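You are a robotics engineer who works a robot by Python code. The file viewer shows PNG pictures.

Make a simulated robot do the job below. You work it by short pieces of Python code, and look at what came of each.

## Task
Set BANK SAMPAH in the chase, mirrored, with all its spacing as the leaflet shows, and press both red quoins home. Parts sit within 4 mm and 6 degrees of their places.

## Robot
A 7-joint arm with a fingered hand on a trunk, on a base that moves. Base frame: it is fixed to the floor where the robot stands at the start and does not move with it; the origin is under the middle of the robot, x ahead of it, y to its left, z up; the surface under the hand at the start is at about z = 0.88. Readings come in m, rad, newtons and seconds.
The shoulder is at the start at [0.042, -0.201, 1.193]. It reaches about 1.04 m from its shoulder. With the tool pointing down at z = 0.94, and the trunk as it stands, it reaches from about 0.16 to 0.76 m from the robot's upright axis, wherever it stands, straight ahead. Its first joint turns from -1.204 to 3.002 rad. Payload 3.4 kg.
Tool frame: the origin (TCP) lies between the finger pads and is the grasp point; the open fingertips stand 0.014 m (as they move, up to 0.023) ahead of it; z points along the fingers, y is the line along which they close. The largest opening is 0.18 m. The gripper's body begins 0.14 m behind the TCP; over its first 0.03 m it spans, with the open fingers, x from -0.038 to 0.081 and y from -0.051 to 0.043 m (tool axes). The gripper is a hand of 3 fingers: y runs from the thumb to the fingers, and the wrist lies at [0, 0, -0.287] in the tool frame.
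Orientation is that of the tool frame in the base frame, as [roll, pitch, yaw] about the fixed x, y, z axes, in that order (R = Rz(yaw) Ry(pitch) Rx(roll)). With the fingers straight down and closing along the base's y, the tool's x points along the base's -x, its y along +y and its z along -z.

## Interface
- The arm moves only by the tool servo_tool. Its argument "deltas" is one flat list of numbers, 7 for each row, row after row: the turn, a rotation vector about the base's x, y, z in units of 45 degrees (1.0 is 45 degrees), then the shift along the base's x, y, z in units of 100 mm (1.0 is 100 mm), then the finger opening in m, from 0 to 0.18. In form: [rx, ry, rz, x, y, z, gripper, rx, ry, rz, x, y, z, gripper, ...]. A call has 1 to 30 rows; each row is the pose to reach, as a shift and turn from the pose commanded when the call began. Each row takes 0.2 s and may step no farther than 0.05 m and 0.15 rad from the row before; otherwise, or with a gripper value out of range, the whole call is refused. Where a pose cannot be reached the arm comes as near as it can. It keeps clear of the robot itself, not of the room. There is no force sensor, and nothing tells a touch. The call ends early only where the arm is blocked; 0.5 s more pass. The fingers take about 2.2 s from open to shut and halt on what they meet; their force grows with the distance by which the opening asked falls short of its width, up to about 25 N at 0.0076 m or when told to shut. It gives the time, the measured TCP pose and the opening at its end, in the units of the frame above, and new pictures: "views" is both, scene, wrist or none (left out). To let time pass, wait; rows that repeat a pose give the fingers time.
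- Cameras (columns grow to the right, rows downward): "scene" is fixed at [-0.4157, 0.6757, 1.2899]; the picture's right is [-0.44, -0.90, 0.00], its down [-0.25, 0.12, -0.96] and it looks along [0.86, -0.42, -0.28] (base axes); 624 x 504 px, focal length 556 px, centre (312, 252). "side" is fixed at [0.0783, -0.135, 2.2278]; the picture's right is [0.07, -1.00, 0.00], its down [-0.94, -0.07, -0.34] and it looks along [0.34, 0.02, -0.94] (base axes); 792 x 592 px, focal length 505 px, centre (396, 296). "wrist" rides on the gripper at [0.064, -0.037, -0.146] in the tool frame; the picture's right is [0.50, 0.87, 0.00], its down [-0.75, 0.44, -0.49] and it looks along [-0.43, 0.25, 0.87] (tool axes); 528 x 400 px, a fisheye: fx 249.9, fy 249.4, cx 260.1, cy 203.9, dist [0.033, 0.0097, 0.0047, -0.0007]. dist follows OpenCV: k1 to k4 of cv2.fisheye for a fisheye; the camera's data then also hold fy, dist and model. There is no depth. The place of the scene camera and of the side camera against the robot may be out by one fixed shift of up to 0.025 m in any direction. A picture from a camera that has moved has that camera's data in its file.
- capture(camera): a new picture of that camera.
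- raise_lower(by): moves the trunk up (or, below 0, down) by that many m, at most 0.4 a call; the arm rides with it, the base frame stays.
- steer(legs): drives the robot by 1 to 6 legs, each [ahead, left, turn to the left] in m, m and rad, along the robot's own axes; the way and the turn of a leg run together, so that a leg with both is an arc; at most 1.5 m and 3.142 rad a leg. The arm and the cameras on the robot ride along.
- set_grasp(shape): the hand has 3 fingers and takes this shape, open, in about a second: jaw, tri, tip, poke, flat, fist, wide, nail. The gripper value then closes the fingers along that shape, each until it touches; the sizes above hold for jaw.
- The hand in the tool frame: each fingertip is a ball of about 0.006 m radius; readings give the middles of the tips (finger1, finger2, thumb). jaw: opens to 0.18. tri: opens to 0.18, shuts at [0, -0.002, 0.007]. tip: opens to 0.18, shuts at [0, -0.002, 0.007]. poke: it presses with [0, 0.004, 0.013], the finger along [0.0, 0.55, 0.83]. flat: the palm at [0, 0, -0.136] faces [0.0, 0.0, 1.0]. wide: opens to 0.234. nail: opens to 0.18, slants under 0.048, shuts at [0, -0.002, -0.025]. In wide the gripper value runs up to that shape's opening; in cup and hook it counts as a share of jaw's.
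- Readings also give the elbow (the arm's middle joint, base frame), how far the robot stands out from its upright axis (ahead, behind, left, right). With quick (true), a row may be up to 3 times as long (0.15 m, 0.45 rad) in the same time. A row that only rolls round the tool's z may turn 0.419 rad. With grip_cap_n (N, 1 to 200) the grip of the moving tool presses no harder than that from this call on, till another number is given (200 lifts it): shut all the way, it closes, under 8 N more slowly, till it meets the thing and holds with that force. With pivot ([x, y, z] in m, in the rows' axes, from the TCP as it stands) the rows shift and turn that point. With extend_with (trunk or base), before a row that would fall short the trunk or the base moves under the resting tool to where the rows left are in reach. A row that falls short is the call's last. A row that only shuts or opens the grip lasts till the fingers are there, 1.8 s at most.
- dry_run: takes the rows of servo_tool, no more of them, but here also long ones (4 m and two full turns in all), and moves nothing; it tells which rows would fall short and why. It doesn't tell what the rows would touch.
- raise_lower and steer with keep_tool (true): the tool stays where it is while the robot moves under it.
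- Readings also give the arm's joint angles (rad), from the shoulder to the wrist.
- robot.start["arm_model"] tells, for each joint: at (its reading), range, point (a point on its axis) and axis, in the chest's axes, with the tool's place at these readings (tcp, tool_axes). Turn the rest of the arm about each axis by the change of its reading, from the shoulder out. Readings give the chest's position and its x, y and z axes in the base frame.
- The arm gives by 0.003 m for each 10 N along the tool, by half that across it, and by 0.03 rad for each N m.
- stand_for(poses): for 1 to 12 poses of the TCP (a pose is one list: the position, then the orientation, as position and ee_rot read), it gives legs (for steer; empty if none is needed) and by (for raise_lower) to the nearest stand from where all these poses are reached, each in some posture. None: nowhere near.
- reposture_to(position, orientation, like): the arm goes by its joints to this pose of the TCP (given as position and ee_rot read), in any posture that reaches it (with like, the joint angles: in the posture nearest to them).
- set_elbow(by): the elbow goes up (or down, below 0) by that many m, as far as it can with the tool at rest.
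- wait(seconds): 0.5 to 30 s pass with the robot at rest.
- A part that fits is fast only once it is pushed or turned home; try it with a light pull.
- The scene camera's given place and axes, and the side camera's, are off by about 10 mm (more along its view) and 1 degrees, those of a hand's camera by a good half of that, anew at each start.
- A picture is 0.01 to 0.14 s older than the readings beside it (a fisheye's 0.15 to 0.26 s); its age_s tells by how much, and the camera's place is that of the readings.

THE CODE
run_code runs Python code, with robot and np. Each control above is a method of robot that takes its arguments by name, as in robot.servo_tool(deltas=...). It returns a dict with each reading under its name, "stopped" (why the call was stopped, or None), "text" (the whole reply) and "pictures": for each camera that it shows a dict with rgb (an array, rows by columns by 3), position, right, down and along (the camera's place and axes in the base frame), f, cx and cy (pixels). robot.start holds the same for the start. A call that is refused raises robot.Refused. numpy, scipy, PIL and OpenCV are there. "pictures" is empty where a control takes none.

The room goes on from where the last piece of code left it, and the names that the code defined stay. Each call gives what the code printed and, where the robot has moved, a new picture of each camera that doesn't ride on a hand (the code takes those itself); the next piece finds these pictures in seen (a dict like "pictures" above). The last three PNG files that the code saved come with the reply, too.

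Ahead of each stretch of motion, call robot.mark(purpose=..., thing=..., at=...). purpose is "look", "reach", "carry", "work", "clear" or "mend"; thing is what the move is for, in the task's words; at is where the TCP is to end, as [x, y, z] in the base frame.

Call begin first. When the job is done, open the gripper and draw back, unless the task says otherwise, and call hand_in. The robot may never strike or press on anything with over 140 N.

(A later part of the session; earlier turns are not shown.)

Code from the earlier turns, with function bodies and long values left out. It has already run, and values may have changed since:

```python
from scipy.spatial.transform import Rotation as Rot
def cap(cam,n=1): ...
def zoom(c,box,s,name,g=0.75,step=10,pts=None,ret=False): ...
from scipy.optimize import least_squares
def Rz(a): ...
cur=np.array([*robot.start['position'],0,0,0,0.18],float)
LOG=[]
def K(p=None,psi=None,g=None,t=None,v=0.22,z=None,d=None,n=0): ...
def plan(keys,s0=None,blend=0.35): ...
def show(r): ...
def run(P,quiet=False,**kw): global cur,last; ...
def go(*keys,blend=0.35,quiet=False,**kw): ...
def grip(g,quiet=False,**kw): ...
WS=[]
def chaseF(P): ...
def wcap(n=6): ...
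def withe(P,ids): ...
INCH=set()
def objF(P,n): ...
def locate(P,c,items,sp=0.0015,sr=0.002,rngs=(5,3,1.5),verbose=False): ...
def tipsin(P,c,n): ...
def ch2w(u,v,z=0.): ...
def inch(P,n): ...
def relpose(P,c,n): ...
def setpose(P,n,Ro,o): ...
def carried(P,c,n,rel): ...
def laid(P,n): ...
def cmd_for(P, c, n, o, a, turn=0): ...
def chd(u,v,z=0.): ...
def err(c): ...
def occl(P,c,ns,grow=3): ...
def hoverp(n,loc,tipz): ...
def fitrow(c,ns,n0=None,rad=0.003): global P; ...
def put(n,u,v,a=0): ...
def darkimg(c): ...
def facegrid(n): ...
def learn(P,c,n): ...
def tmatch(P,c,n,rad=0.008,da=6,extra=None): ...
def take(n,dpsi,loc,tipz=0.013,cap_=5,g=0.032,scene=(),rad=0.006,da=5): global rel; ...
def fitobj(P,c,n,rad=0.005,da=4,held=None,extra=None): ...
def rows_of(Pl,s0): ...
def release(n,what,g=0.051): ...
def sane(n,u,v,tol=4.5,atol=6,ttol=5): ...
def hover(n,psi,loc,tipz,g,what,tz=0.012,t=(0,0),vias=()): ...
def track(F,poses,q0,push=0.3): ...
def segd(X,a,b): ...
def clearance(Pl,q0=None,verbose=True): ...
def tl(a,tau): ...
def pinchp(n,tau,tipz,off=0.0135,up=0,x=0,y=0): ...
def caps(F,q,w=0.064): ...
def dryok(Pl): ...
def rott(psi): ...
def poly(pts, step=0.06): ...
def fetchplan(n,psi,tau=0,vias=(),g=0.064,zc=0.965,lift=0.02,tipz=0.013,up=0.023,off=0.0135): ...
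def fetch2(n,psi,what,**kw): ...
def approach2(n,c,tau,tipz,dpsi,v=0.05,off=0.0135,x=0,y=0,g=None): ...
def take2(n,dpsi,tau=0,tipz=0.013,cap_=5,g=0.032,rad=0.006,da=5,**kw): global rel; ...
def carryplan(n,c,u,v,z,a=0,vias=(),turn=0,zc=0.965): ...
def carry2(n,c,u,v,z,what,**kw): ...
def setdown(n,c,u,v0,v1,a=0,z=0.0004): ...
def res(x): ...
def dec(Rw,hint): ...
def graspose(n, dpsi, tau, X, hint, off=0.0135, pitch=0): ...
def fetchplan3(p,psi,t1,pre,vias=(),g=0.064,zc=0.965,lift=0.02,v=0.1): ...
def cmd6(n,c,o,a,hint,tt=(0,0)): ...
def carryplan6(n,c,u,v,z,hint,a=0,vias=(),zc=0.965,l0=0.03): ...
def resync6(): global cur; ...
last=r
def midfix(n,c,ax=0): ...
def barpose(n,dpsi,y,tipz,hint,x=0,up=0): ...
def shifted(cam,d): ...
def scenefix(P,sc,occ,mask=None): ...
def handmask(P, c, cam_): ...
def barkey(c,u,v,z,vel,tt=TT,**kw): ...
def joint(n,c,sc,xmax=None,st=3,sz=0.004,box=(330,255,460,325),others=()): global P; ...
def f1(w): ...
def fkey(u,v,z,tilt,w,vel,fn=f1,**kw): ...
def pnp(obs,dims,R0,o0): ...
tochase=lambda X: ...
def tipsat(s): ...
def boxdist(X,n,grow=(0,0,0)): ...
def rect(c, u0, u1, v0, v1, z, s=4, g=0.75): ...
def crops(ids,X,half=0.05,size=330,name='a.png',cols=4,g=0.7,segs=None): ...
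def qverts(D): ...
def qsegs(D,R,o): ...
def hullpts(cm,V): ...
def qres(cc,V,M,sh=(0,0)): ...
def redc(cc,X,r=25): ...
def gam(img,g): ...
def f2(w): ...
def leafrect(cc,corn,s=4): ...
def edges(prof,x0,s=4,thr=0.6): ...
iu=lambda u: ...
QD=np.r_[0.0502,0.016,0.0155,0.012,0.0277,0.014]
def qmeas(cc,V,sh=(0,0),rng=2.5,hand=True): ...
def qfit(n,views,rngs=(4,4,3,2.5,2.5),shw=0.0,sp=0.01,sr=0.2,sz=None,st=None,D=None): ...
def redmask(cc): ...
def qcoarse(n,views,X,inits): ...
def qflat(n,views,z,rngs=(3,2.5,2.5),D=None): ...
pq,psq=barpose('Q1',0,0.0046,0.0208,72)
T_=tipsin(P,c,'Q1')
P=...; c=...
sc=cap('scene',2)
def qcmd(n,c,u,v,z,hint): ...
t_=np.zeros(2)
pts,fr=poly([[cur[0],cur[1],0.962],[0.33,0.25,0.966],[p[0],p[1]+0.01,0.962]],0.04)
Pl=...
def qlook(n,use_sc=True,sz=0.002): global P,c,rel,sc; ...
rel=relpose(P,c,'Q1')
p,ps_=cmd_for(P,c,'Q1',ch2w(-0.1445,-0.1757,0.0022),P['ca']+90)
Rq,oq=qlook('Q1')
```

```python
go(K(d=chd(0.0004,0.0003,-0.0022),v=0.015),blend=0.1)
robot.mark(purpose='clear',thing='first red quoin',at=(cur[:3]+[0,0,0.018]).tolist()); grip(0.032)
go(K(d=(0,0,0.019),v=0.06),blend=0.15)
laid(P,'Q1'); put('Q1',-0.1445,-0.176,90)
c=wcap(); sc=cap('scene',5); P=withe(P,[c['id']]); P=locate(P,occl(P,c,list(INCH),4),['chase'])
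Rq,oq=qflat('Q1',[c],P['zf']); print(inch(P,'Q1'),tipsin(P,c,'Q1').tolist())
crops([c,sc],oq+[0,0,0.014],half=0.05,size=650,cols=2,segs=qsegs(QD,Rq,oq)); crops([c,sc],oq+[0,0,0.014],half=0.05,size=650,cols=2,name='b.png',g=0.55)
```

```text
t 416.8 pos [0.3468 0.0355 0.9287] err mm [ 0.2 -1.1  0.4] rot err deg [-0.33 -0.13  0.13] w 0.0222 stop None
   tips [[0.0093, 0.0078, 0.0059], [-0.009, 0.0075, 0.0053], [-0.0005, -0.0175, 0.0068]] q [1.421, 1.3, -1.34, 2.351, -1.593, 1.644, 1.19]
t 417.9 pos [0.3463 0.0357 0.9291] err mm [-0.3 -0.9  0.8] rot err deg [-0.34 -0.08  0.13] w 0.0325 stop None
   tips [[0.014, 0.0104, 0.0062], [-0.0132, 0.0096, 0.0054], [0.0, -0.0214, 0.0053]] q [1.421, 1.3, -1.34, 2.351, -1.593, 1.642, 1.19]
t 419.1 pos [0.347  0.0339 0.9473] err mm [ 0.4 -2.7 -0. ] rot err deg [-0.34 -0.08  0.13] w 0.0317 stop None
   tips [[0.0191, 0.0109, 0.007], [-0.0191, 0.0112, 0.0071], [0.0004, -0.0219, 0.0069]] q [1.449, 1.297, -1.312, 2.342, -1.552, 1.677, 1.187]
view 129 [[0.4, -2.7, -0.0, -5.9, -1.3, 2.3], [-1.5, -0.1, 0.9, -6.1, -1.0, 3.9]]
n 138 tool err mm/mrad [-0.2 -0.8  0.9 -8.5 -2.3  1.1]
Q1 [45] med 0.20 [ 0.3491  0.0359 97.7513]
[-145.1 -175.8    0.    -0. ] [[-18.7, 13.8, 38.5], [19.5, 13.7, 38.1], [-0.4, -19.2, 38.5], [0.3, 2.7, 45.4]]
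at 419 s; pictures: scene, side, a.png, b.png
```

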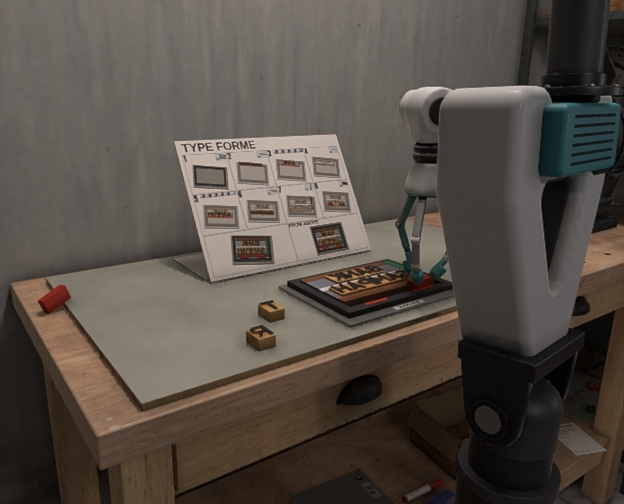

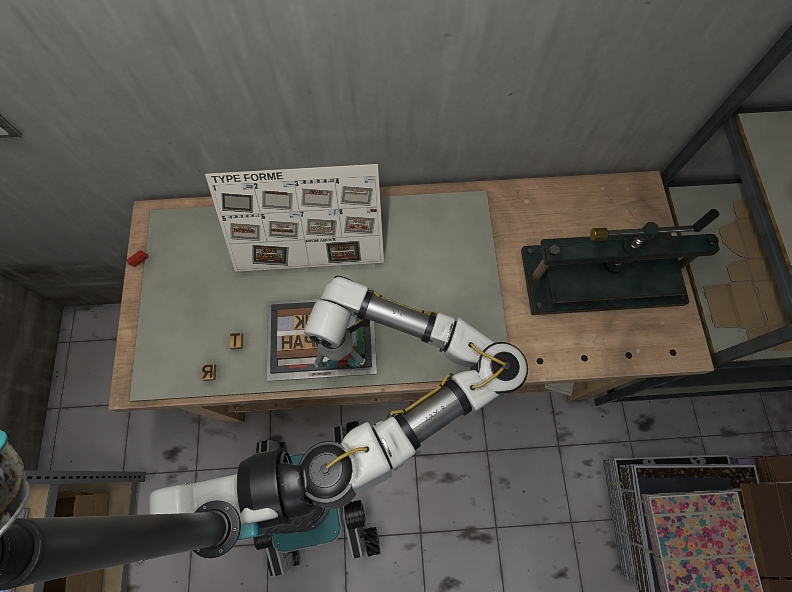

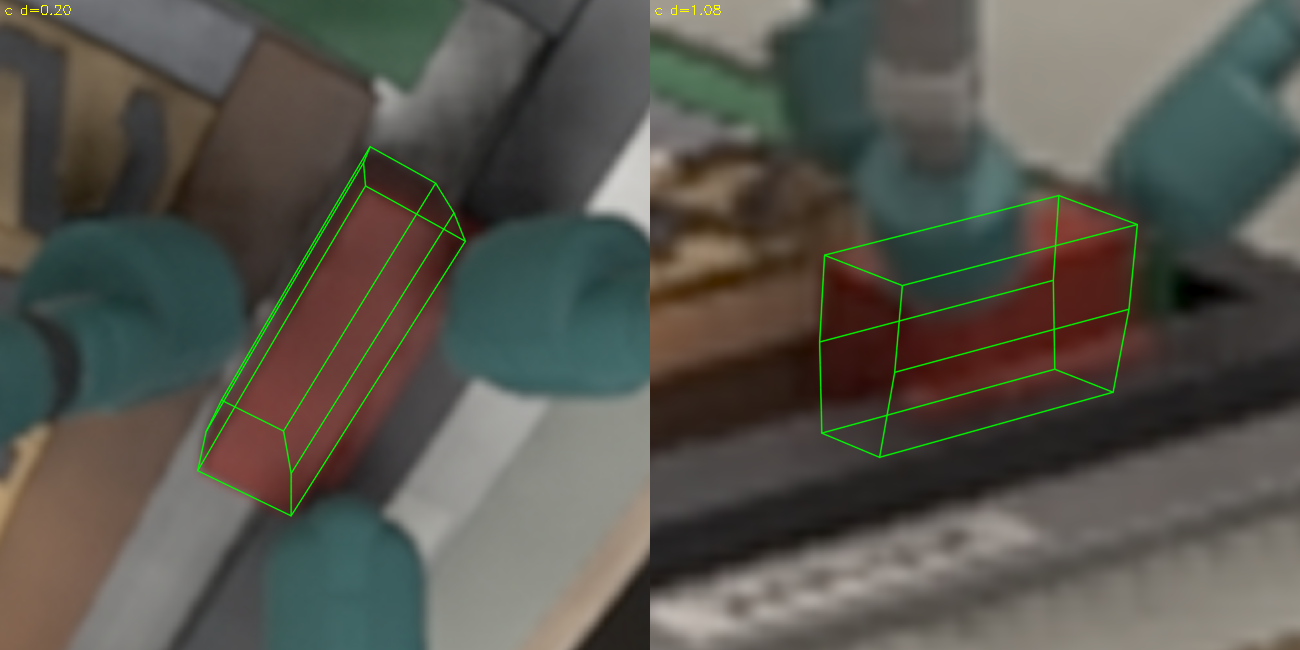

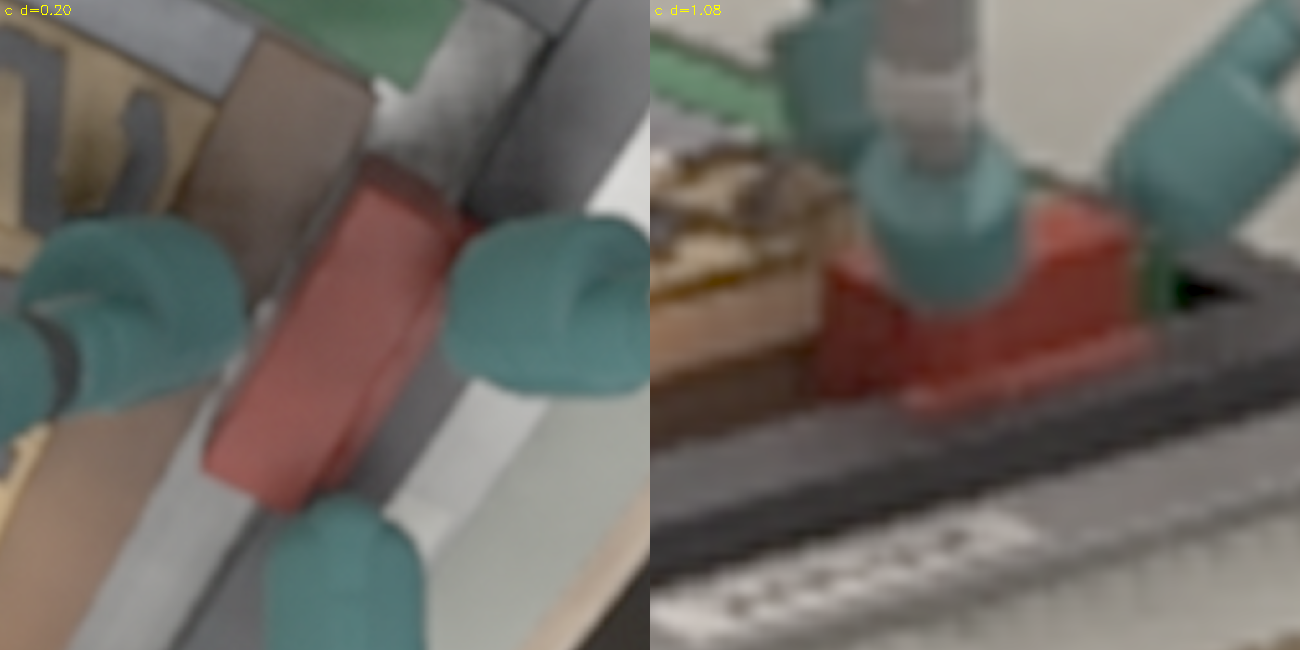

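```python
def runp(Pl,**kw):
    global cur,last
    r=robot.servo_tool(deltas=rows_of(Pl,cur),**kw); cur=Pl[-1].copy(); last=r; LOG.append((cur.copy(),{k:v for k,v in r.items() if k!='pictures'})); show(r)
    if r['stopped']: print(r['text'])
    return r
Rq,oq=objF(P,'Q1'); pc_=oq+Rq@[0,0.0017,0.0277+0.006+0.0074]-np.array([-0.0008,-0.0008,0.0015])
robot.mark(purpose='work',thing='first red quoin (press home)',at=(pc_-[0,0,0.002]).tolist())
Pl=plan([K(pc_+[0,0,0.004],g=0.002,v=0.03),K(d=(0,0,0),n=1),K(pc_-[0,0,0.007],v=0.02)],blend=0.15)
r=runp(Pl,grip_cap_n=25)
c=wcap(); sc=cap('scene',3); P=withe(P,[c['id']]); P=locate(P,occl(P,c,list(INCH),4),['chase']); print(tipsin(P,c,'Q1').tolist())
crops([c,sc],oq+[0,0,0.014],half=0.05,size=650,cols=2,segs=qsegs(QD,Rq,oq)); crops([c,sc],oq+[0,0,0.014],half=0.05,size=650,cols=2,name='b.png',g=0.55)
```

```text
t 421.9 pos [0.3474 0.0371 0.9416] err mm [-0.8  0.6  6.1] rot err deg [-0.2  -0.23  0.19] w 0.0002 stop None
   tips [[0.0038, 0.0021, 0.007], [-0.0037, 0.0032, 0.0072], [0.0001, -0.0031, 0.0059]] q [1.433, 1.3, -1.316, 2.339, -1.566, 1.662, 1.178]
view 130 [[-0.8, 0.6, 6.1, -3.5, -4.1, 3.3], [-2.1, -0.7, 6.8, -3.2, -3.5, 2.2]]
n 135 tool err mm/mrad [-1.5  0.4  7.6 -5.1 -4.4  1.8]
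[[-2.5, 4.4, 33.2], [5.0, 5.4, 32.9], [1.1, -0.9, 34.3], [1.3, 2.2, 40.2]]
at 422 s; pictures: scene, side, a.png, b.png
```

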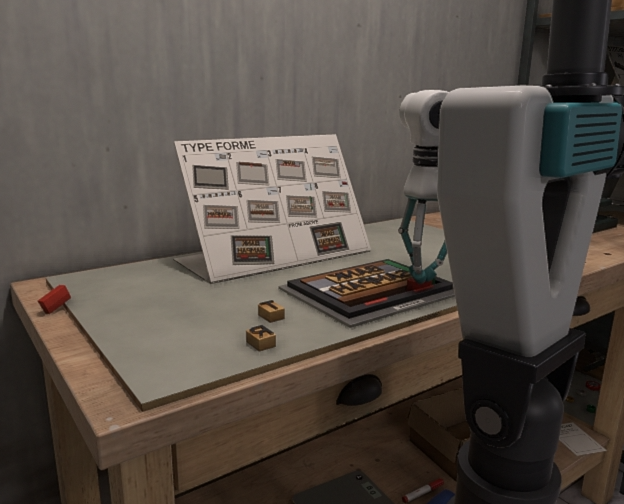

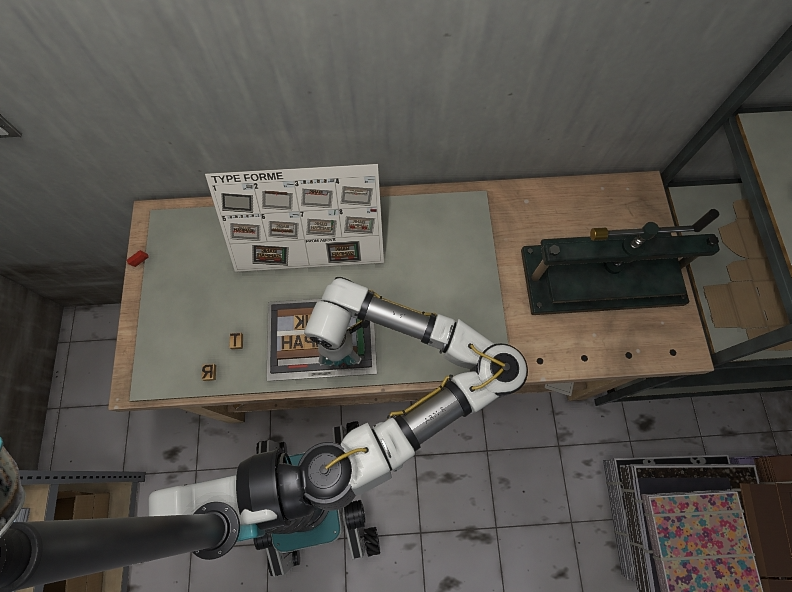

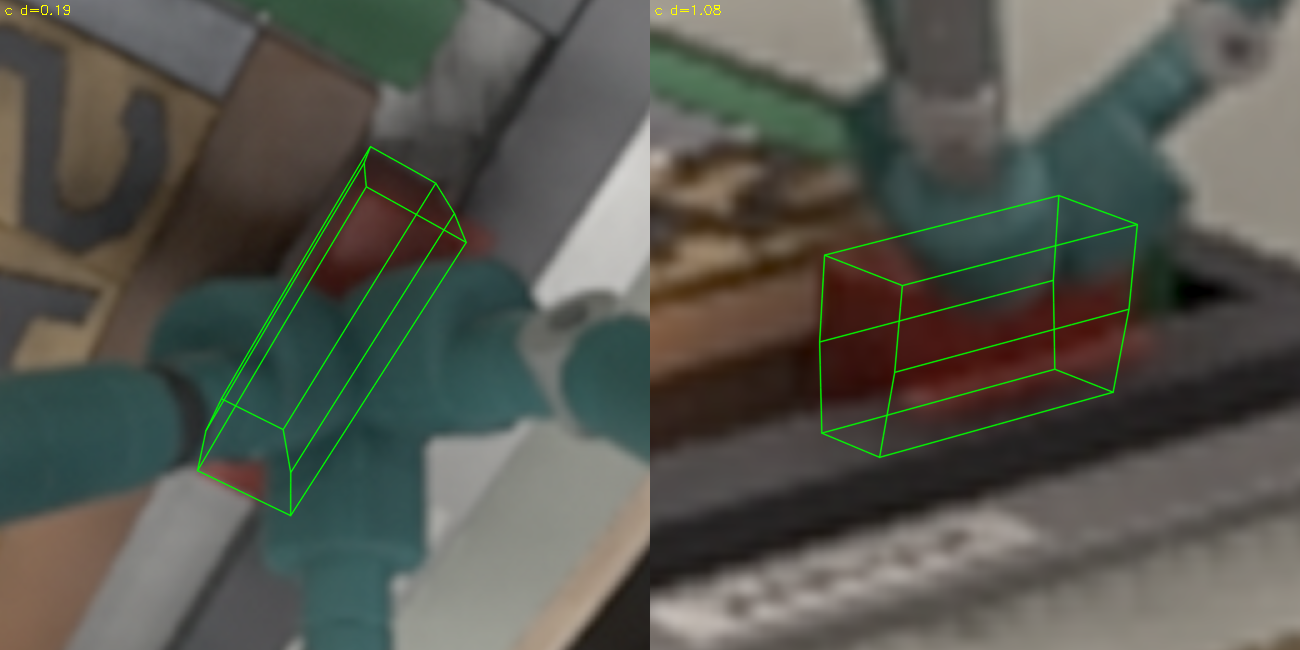

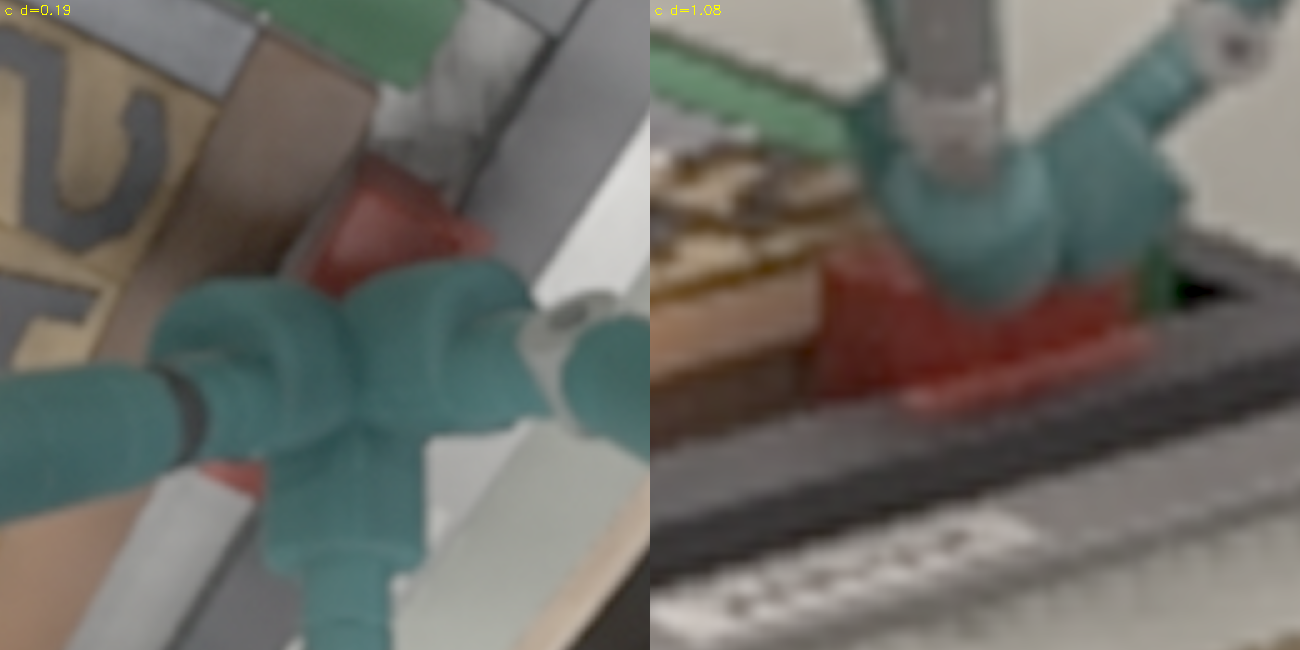

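```python
r=runp(plan([K(d=(0,0,-0.005),v=0.015),K(d=(0,0,0),n=1)],blend=0.1))
c=wcap(); sc=cap('scene',3); P=withe(P,[c['id']]); P=locate(P,occl(P,c,list(INCH),4),['chase']); print(tipsin(P,c,'Q1').tolist())
crops([c,sc],oq+[0,0,0.014],half=0.05,size=650,cols=2,segs=qsegs(QD,Rq,oq)); crops([c,sc],oq+[0,0,0.014],half=0.05,size=650,cols=2,name='b.png',g=0.55)
```

```text
t 422.8 pos [0.347  0.0371 0.9413] err mm [-1.2  0.6 10.8] rot err deg [-0.07 -0.33  0.19] w 0.0002 stop None
   tips [[0.0037, 0.0017, 0.0056], [-0.0028, 0.0034, 0.0063], [0.0001, -0.0031, 0.0059]] q [1.429, 1.3, -1.316, 2.337, -1.567, 1.66, 1.178]
view 131 [[-1.2, 0.6, 10.8, -1.3, -5.8, 3.3], [-2.5, -0.6, 11.4, -3.0, -4.0, 2.2]]
n 131 tool err mm/mrad [-2.   0.5 12.2 -2.9 -5.6  1.8]
[[-2.2, 4.4, 34.2], [4.3, 6.0, 33.4], [1.3, -0.4, 33.9], [1.5, 2.7, 39.8]]
at 423 s; pictures: scene, side, a.png, b.png
```

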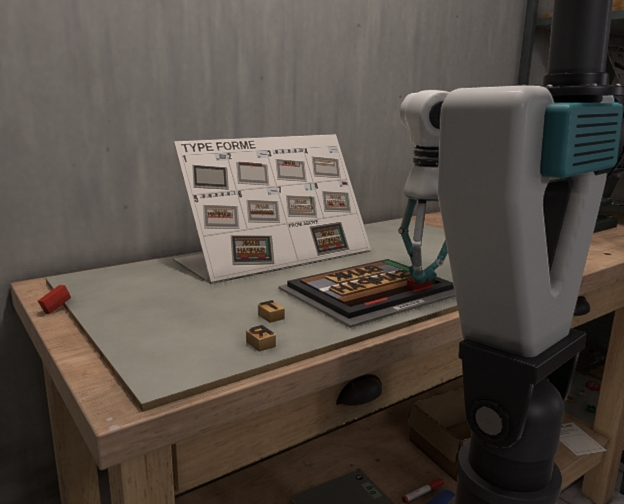

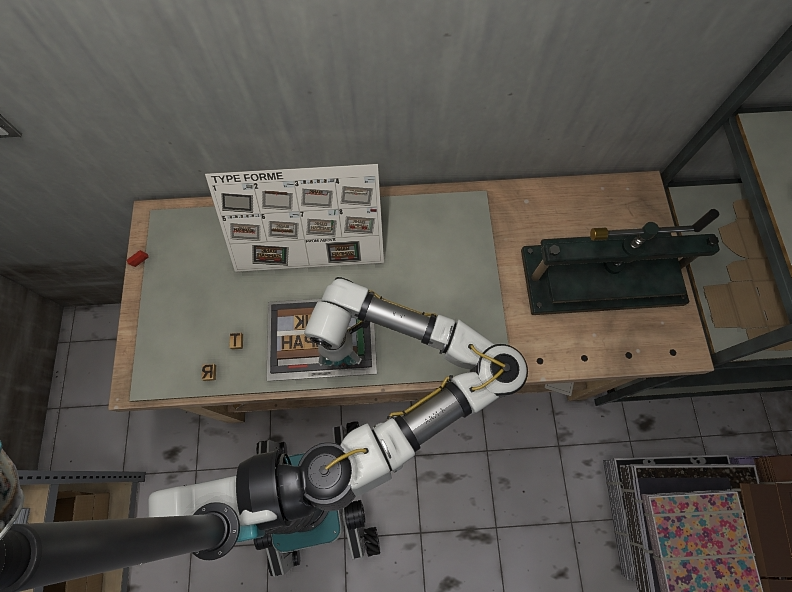

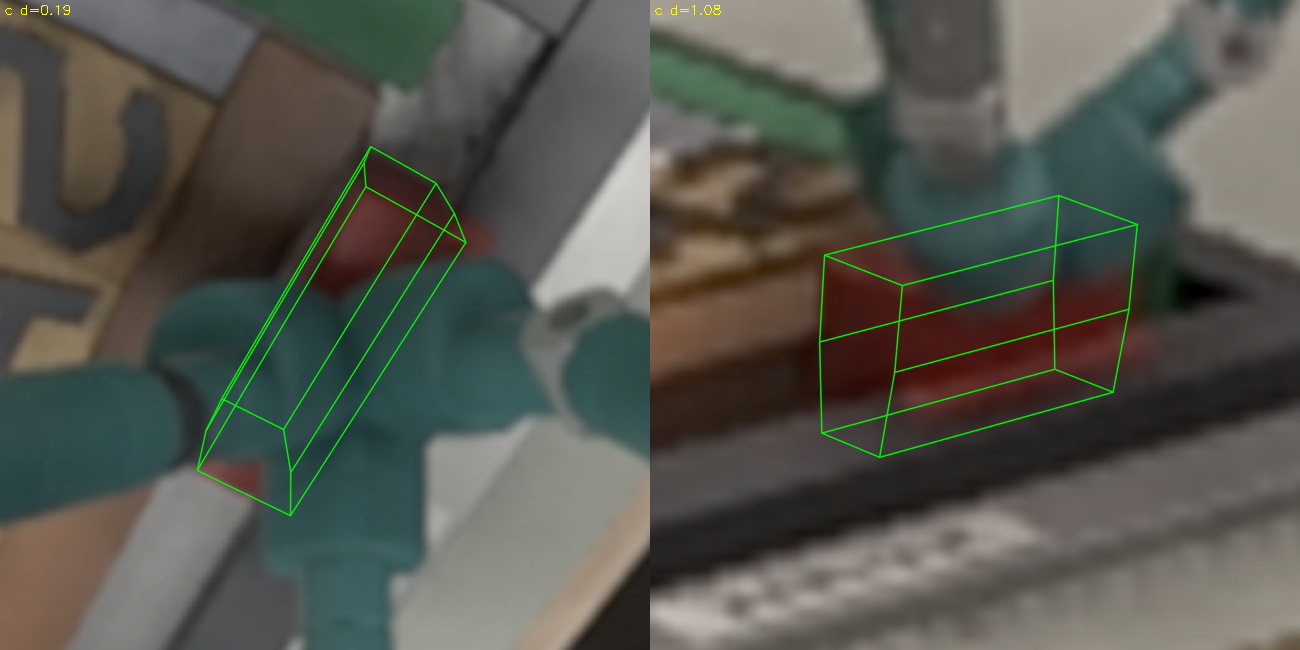

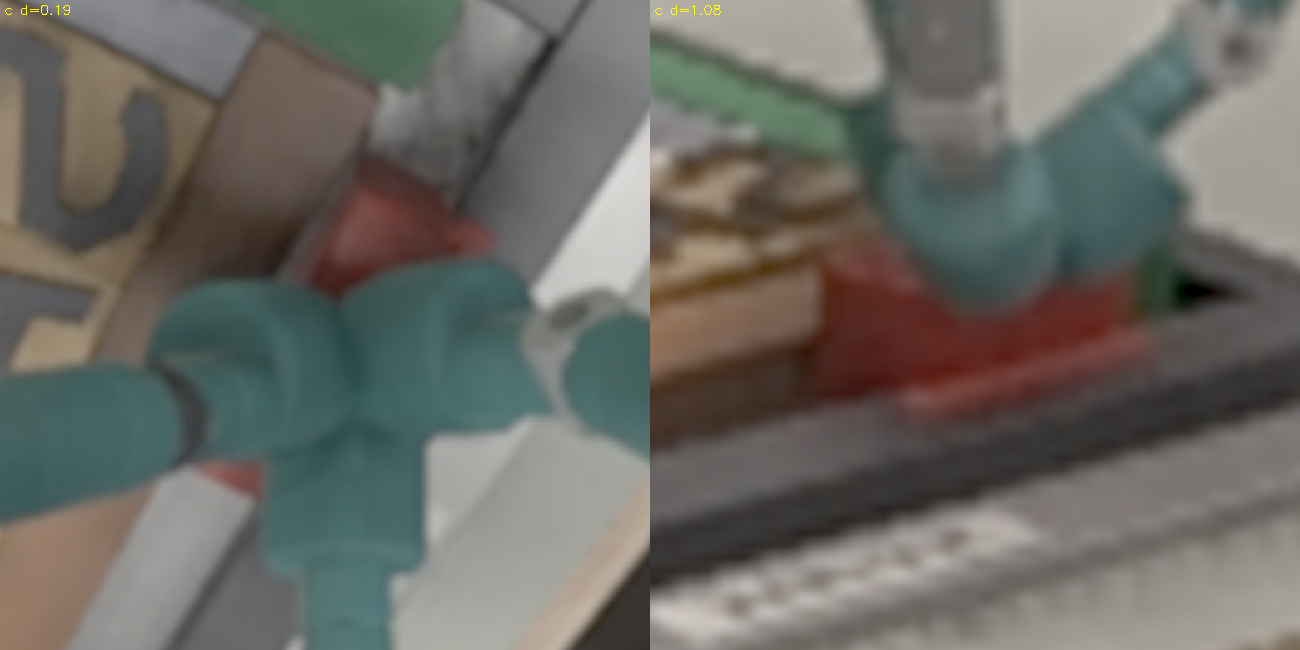

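```python
Rq,oq=objF(P,'Q1'); pq=oq+Rq@[0,0.0044,0.0232+0.0074]-np.array([-0.0008,-0.0003,0.0015])
robot.mark(purpose='work',thing='first red quoin (try it with a light pull)',at=(pq+[0,0,0.004]).tolist())
Pl=plan([K(d=(0,0,0.012),v=0.04),K(d=(0,0,0.004),v=0.04),K(np.r_[pq[:2],cur[2]+0.016],g=0.036),K(d=(0,0,0),n=1),K(pq,v=0.04)],blend=0.15)
run(Pl,grip_cap_n=5)
c=wcap(); P=withe(P,[c['id']]); P=locate(P,occl(P,c,list(INCH),4),['chase']); print(tipsin(P,c,'Q1').tolist()); c_a=c
grip(0.018,grip_cap_n=3); sc_a=cap('scene',4)
go(K(d=(0,0,0.004),v=0.012),blend=0.1)
c=wcap(); sc=cap('scene',4); P=withe(P,[c['id']]); P=locate(P,occl(P,c,list(INCH),4),['chase']); print(tipsin(P,c,'Q1').tolist())
crops([c_a,sc_a,c,sc],oq+[0,0,0.014],half=0.05,size=600,cols=2,segs=qsegs(QD,Rq,oq),g=0.55)
```

```text
t 425.5 pos [0.3463 0.0348 0.933 ] err mm [ 0.8 -0.8  1. ] rot err deg [-0.22 -0.12  0.19] w 0.0364 stop None
   tips [[0.0217, 0.0121, 0.0066], [-0.021, 0.0116, 0.0069], [0.0001, -0.0246, 0.0077]] q [1.41, 1.302, -1.318, 2.353, -1.585, 1.649, 1.189]
view 132 [[0.8, -0.8, 1.0, -3.8, -2.1, 3.3], [-1.9, 0.1, 2.0, -3.8, -2.6, 2.9]]
n 137 tool err mm/mrad [-1.7  0.7  3.7 -5.8 -2.1  2.3]
[[-20.5, 17.5, 26.3], [22.2, 16.5, 25.8], [0.7, -19.5, 25.2], [1.1, 5.1, 32.8]]
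t 426.9 pos [0.3467 0.0348 0.9327] err mm [ 1.2 -0.8  0.7] rot err deg [-0.22 -0.12  0.19] w 0.0223 stop None
   tips [[0.0118, 0.0073, 0.0065], [-0.0123, 0.0077, 0.0052], [-0.0005, -0.0186, 0.0069]] q [1.41, 1.302, -1.318, 2.353, -1.587, 1.649, 1.189]
t 427.9 pos [0.3454 0.0352 0.9355] err mm [-0.1 -0.4 -0.5] rot err deg [-0.22 -0.12  0.19] w 0.0208 stop None
   tips [[0.0117, 0.0086, 0.0071], [-0.012, 0.0085, 0.0067], [-0.0005, -0.0186, 0.0069]] q [1.414, 1.302, -1.314, 2.351, -1.58, 1.655, 1.189]
view 133 [[-0.1, -0.4, -0.5, -3.8, -2.1, 3.3], [-2.4, 0.4, -0.3, -2.2, -1.2, 3.6]]
n 153 tool err mm/mrad [-1.2  0.6 -0.3 -6.2 -1.5  2.4]
[[-10.7, 13.4, 25.8], [13.0, 13.1, 26.0], [1.2, -13.9, 25.9], [0.9, 4.7, 32.8]]
at 428 s; pictures: scene, side, a.png
```

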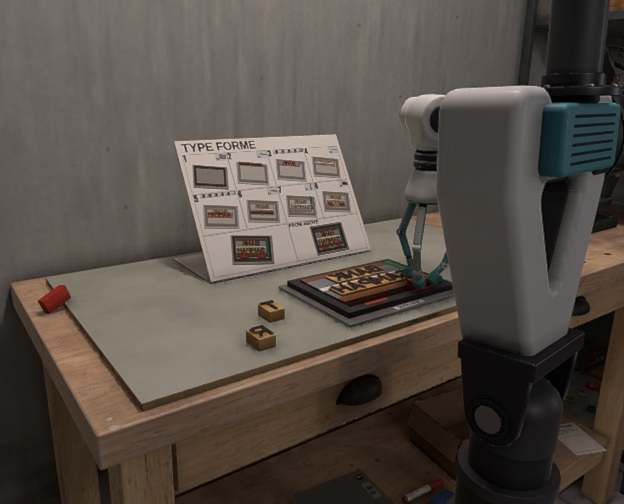

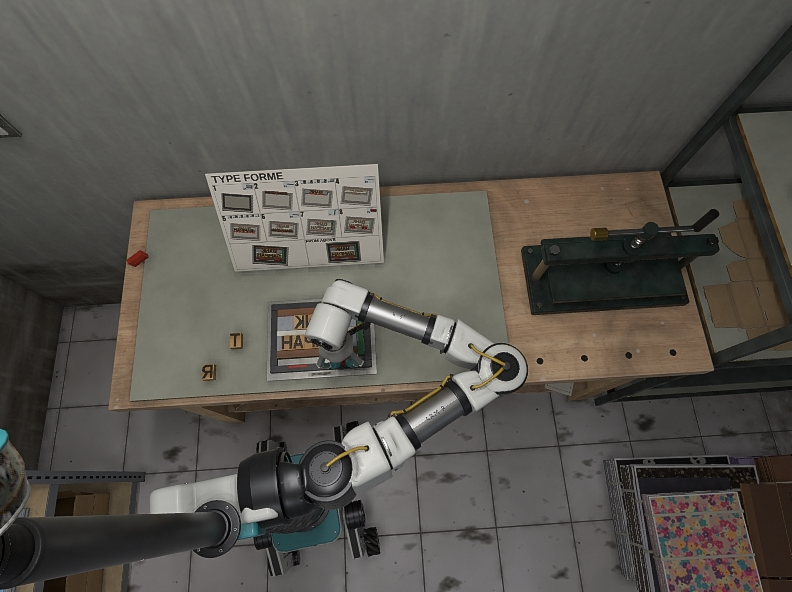

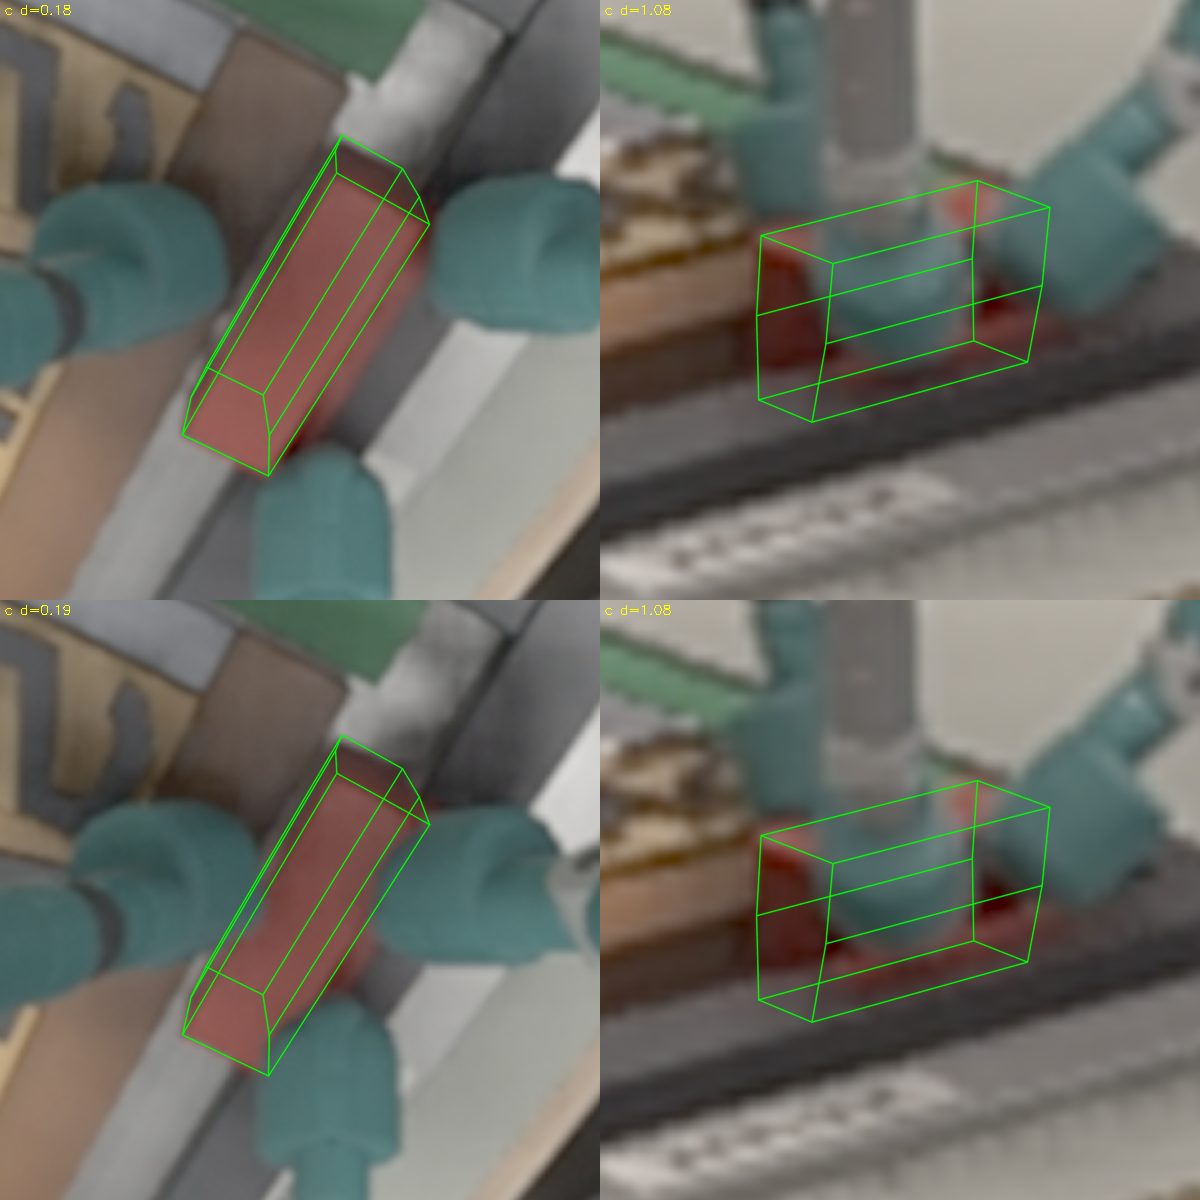

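```python
go(K(d=(0,0,0.003),v=0.012),blend=0.1)
c=wcap(); sc_b=cap('scene',5); P=withe(P,[c['id']]); P=locate(P,occl(P,c,list(INCH),4),['chase']); print(tipsin(P,c,'Q1').tolist())
crops([sc_a,sc_b,c_a,c],oq+[0,0,0.014],half=0.04,size=600,cols=2,segs=qsegs(QD,Rq,oq)[4:5]+qsegs(QD,Rq,oq)[10:11]+[qsegs(QD,Rq,oq)[k] for k in(12,15)],g=0.55)
```

```text
t 428.9 pos [0.3457 0.034  0.9394] err mm [ 0.2 -1.6  0.4] rot err deg [-0.2  -0.23  0.19] w 0.0193 stop None
   tips [[0.0102, 0.0059, 0.0063], [-0.0098, 0.006, 0.0057], [0.0005, -0.0129, 0.0061]] q [1.421, 1.306, -1.307, 2.353, -1.569, 1.662, 1.187]
view 134 [[0.2, -1.6, 0.4, -3.5, -4.1, 3.3], [-0.8, -0.4, 0.5, -2.3, -4.0, 2.3]]
n 126 tool err mm/mrad [-1.6 -0.8  1.9 -4.8 -4.3  1.9]
[[-10.5, 11.3, 31.8], [9.5, 11.2, 32.2], [-1.0, -7.6, 32.0], [-0.4, 5.3, 38.0]]
at 429 s; pictures: scene, side, a.png
```

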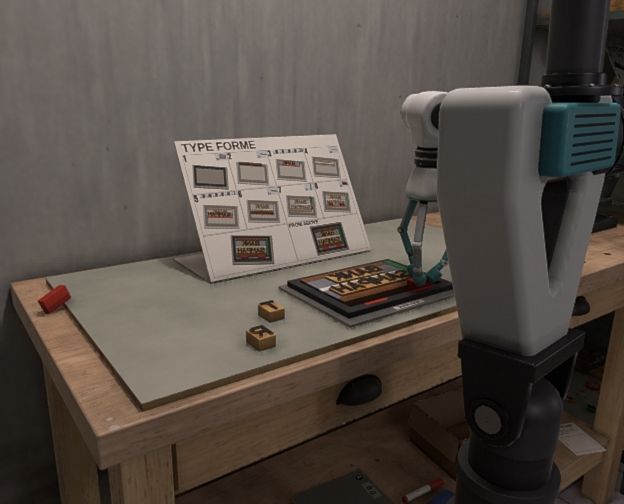

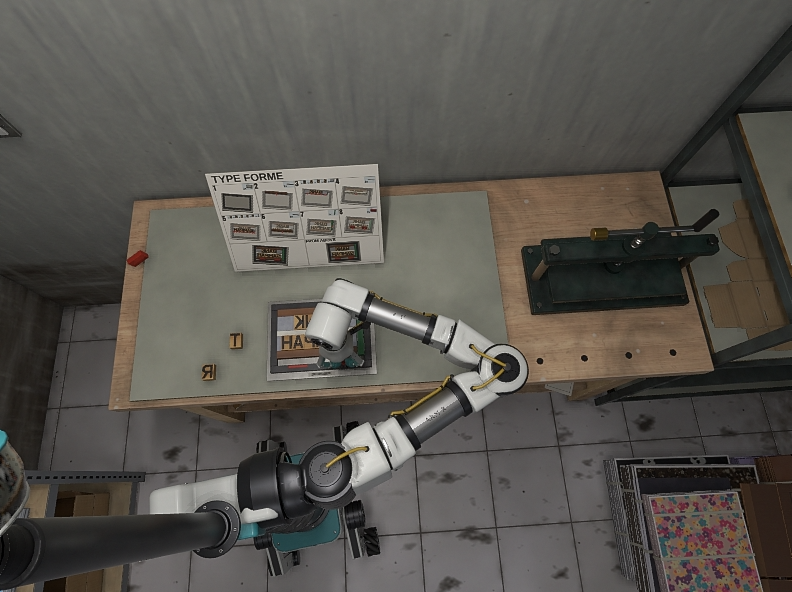

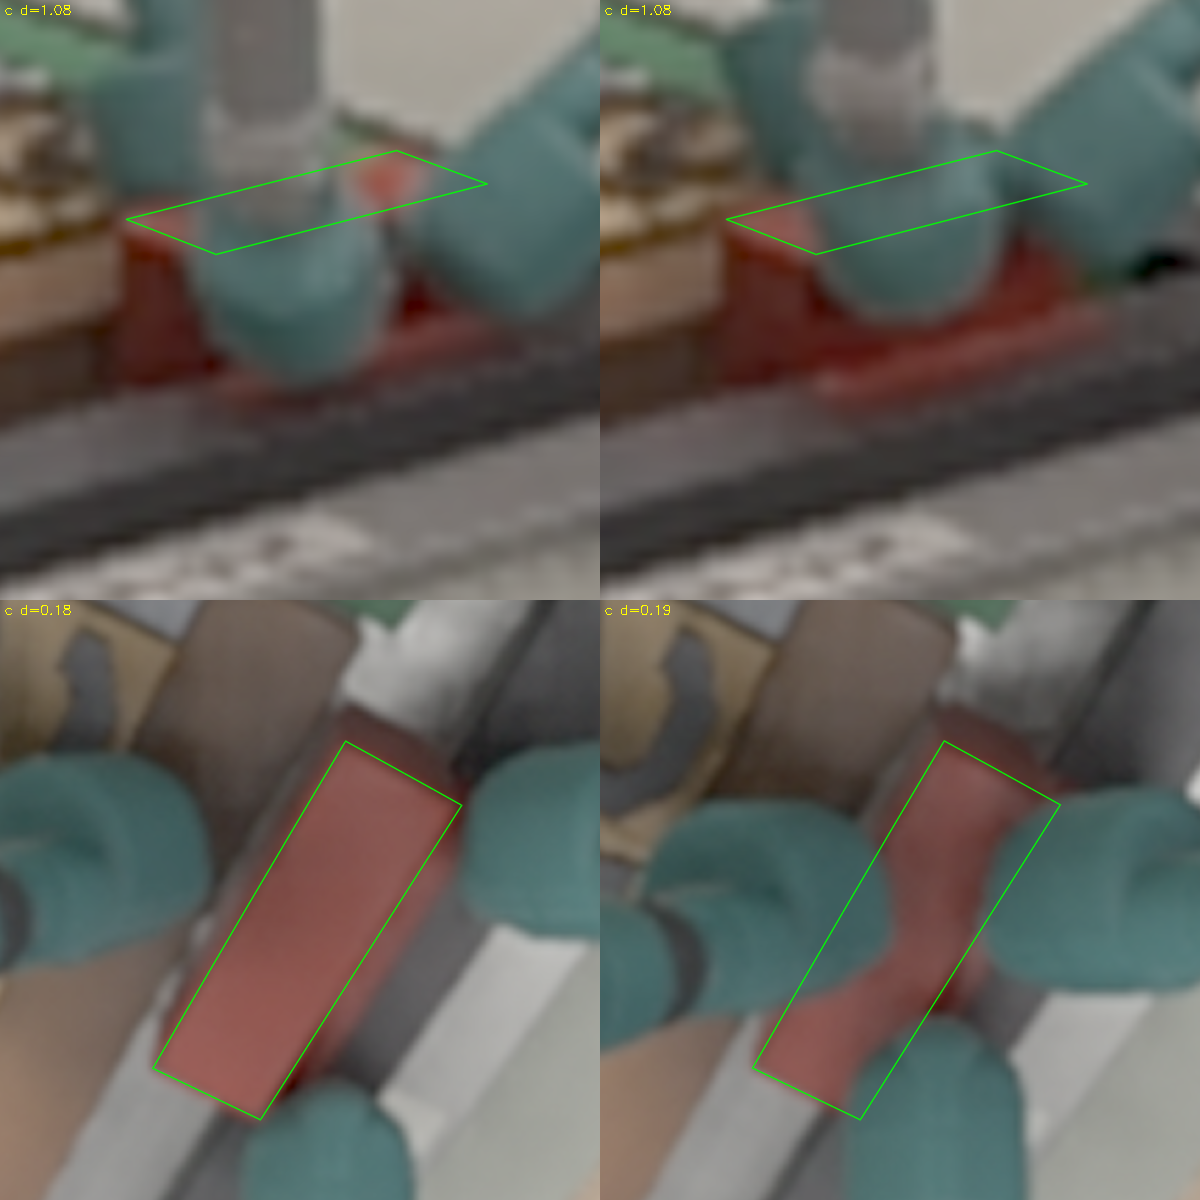

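```python
print(last['text'][:1500])
sd=cap('side',3); zoom(sd,(0,280,400,592),3.2,'a.png',g=0.6,step=20)
zoom(WS[115],(280,240,528,400),5,'b.png',g=0.6,step=20)
zoom(WS[124],(0,0,528,400),2.5,'c.png',g=0.6,step=20)
```

```text
time_s: 428.9
position: [0.3457, 0.034, 0.9394]
ee_rot: [-3.138, -0.004, -1.446]
grip_width: 0.0193
shape: jaw
fingertips: [[0.0102, 0.0059, 0.0063], [-0.0098, 0.006, 0.0057], [0.0005, -0.0129, 0.0061]]
joint angles: [1.421, 1.306, -1.307, 2.353, -1.569, 1.662, 1.187]
elbow: [0.28, -0.3117, 1.1956]
joints allow a turn about the tool's z of: [1.745, -4.014]
trunk travel left (down, up): [-0.324, 0.218]
robot x, y, heading: [-0.0304, 0.1891, 0.273]
stands out: [0.424, 0.272, 0.255, 0.644]
chest position: [-0.0089, 0.1873, 1.2179]
chest axes: [[0.9621, 0.2673, -0.0547], [-0.2674, 0.9636, 0.0052], [0.0541, 0.0096, 0.9985]]
at 429 s; pictures: a.png, b.png, c.png
```

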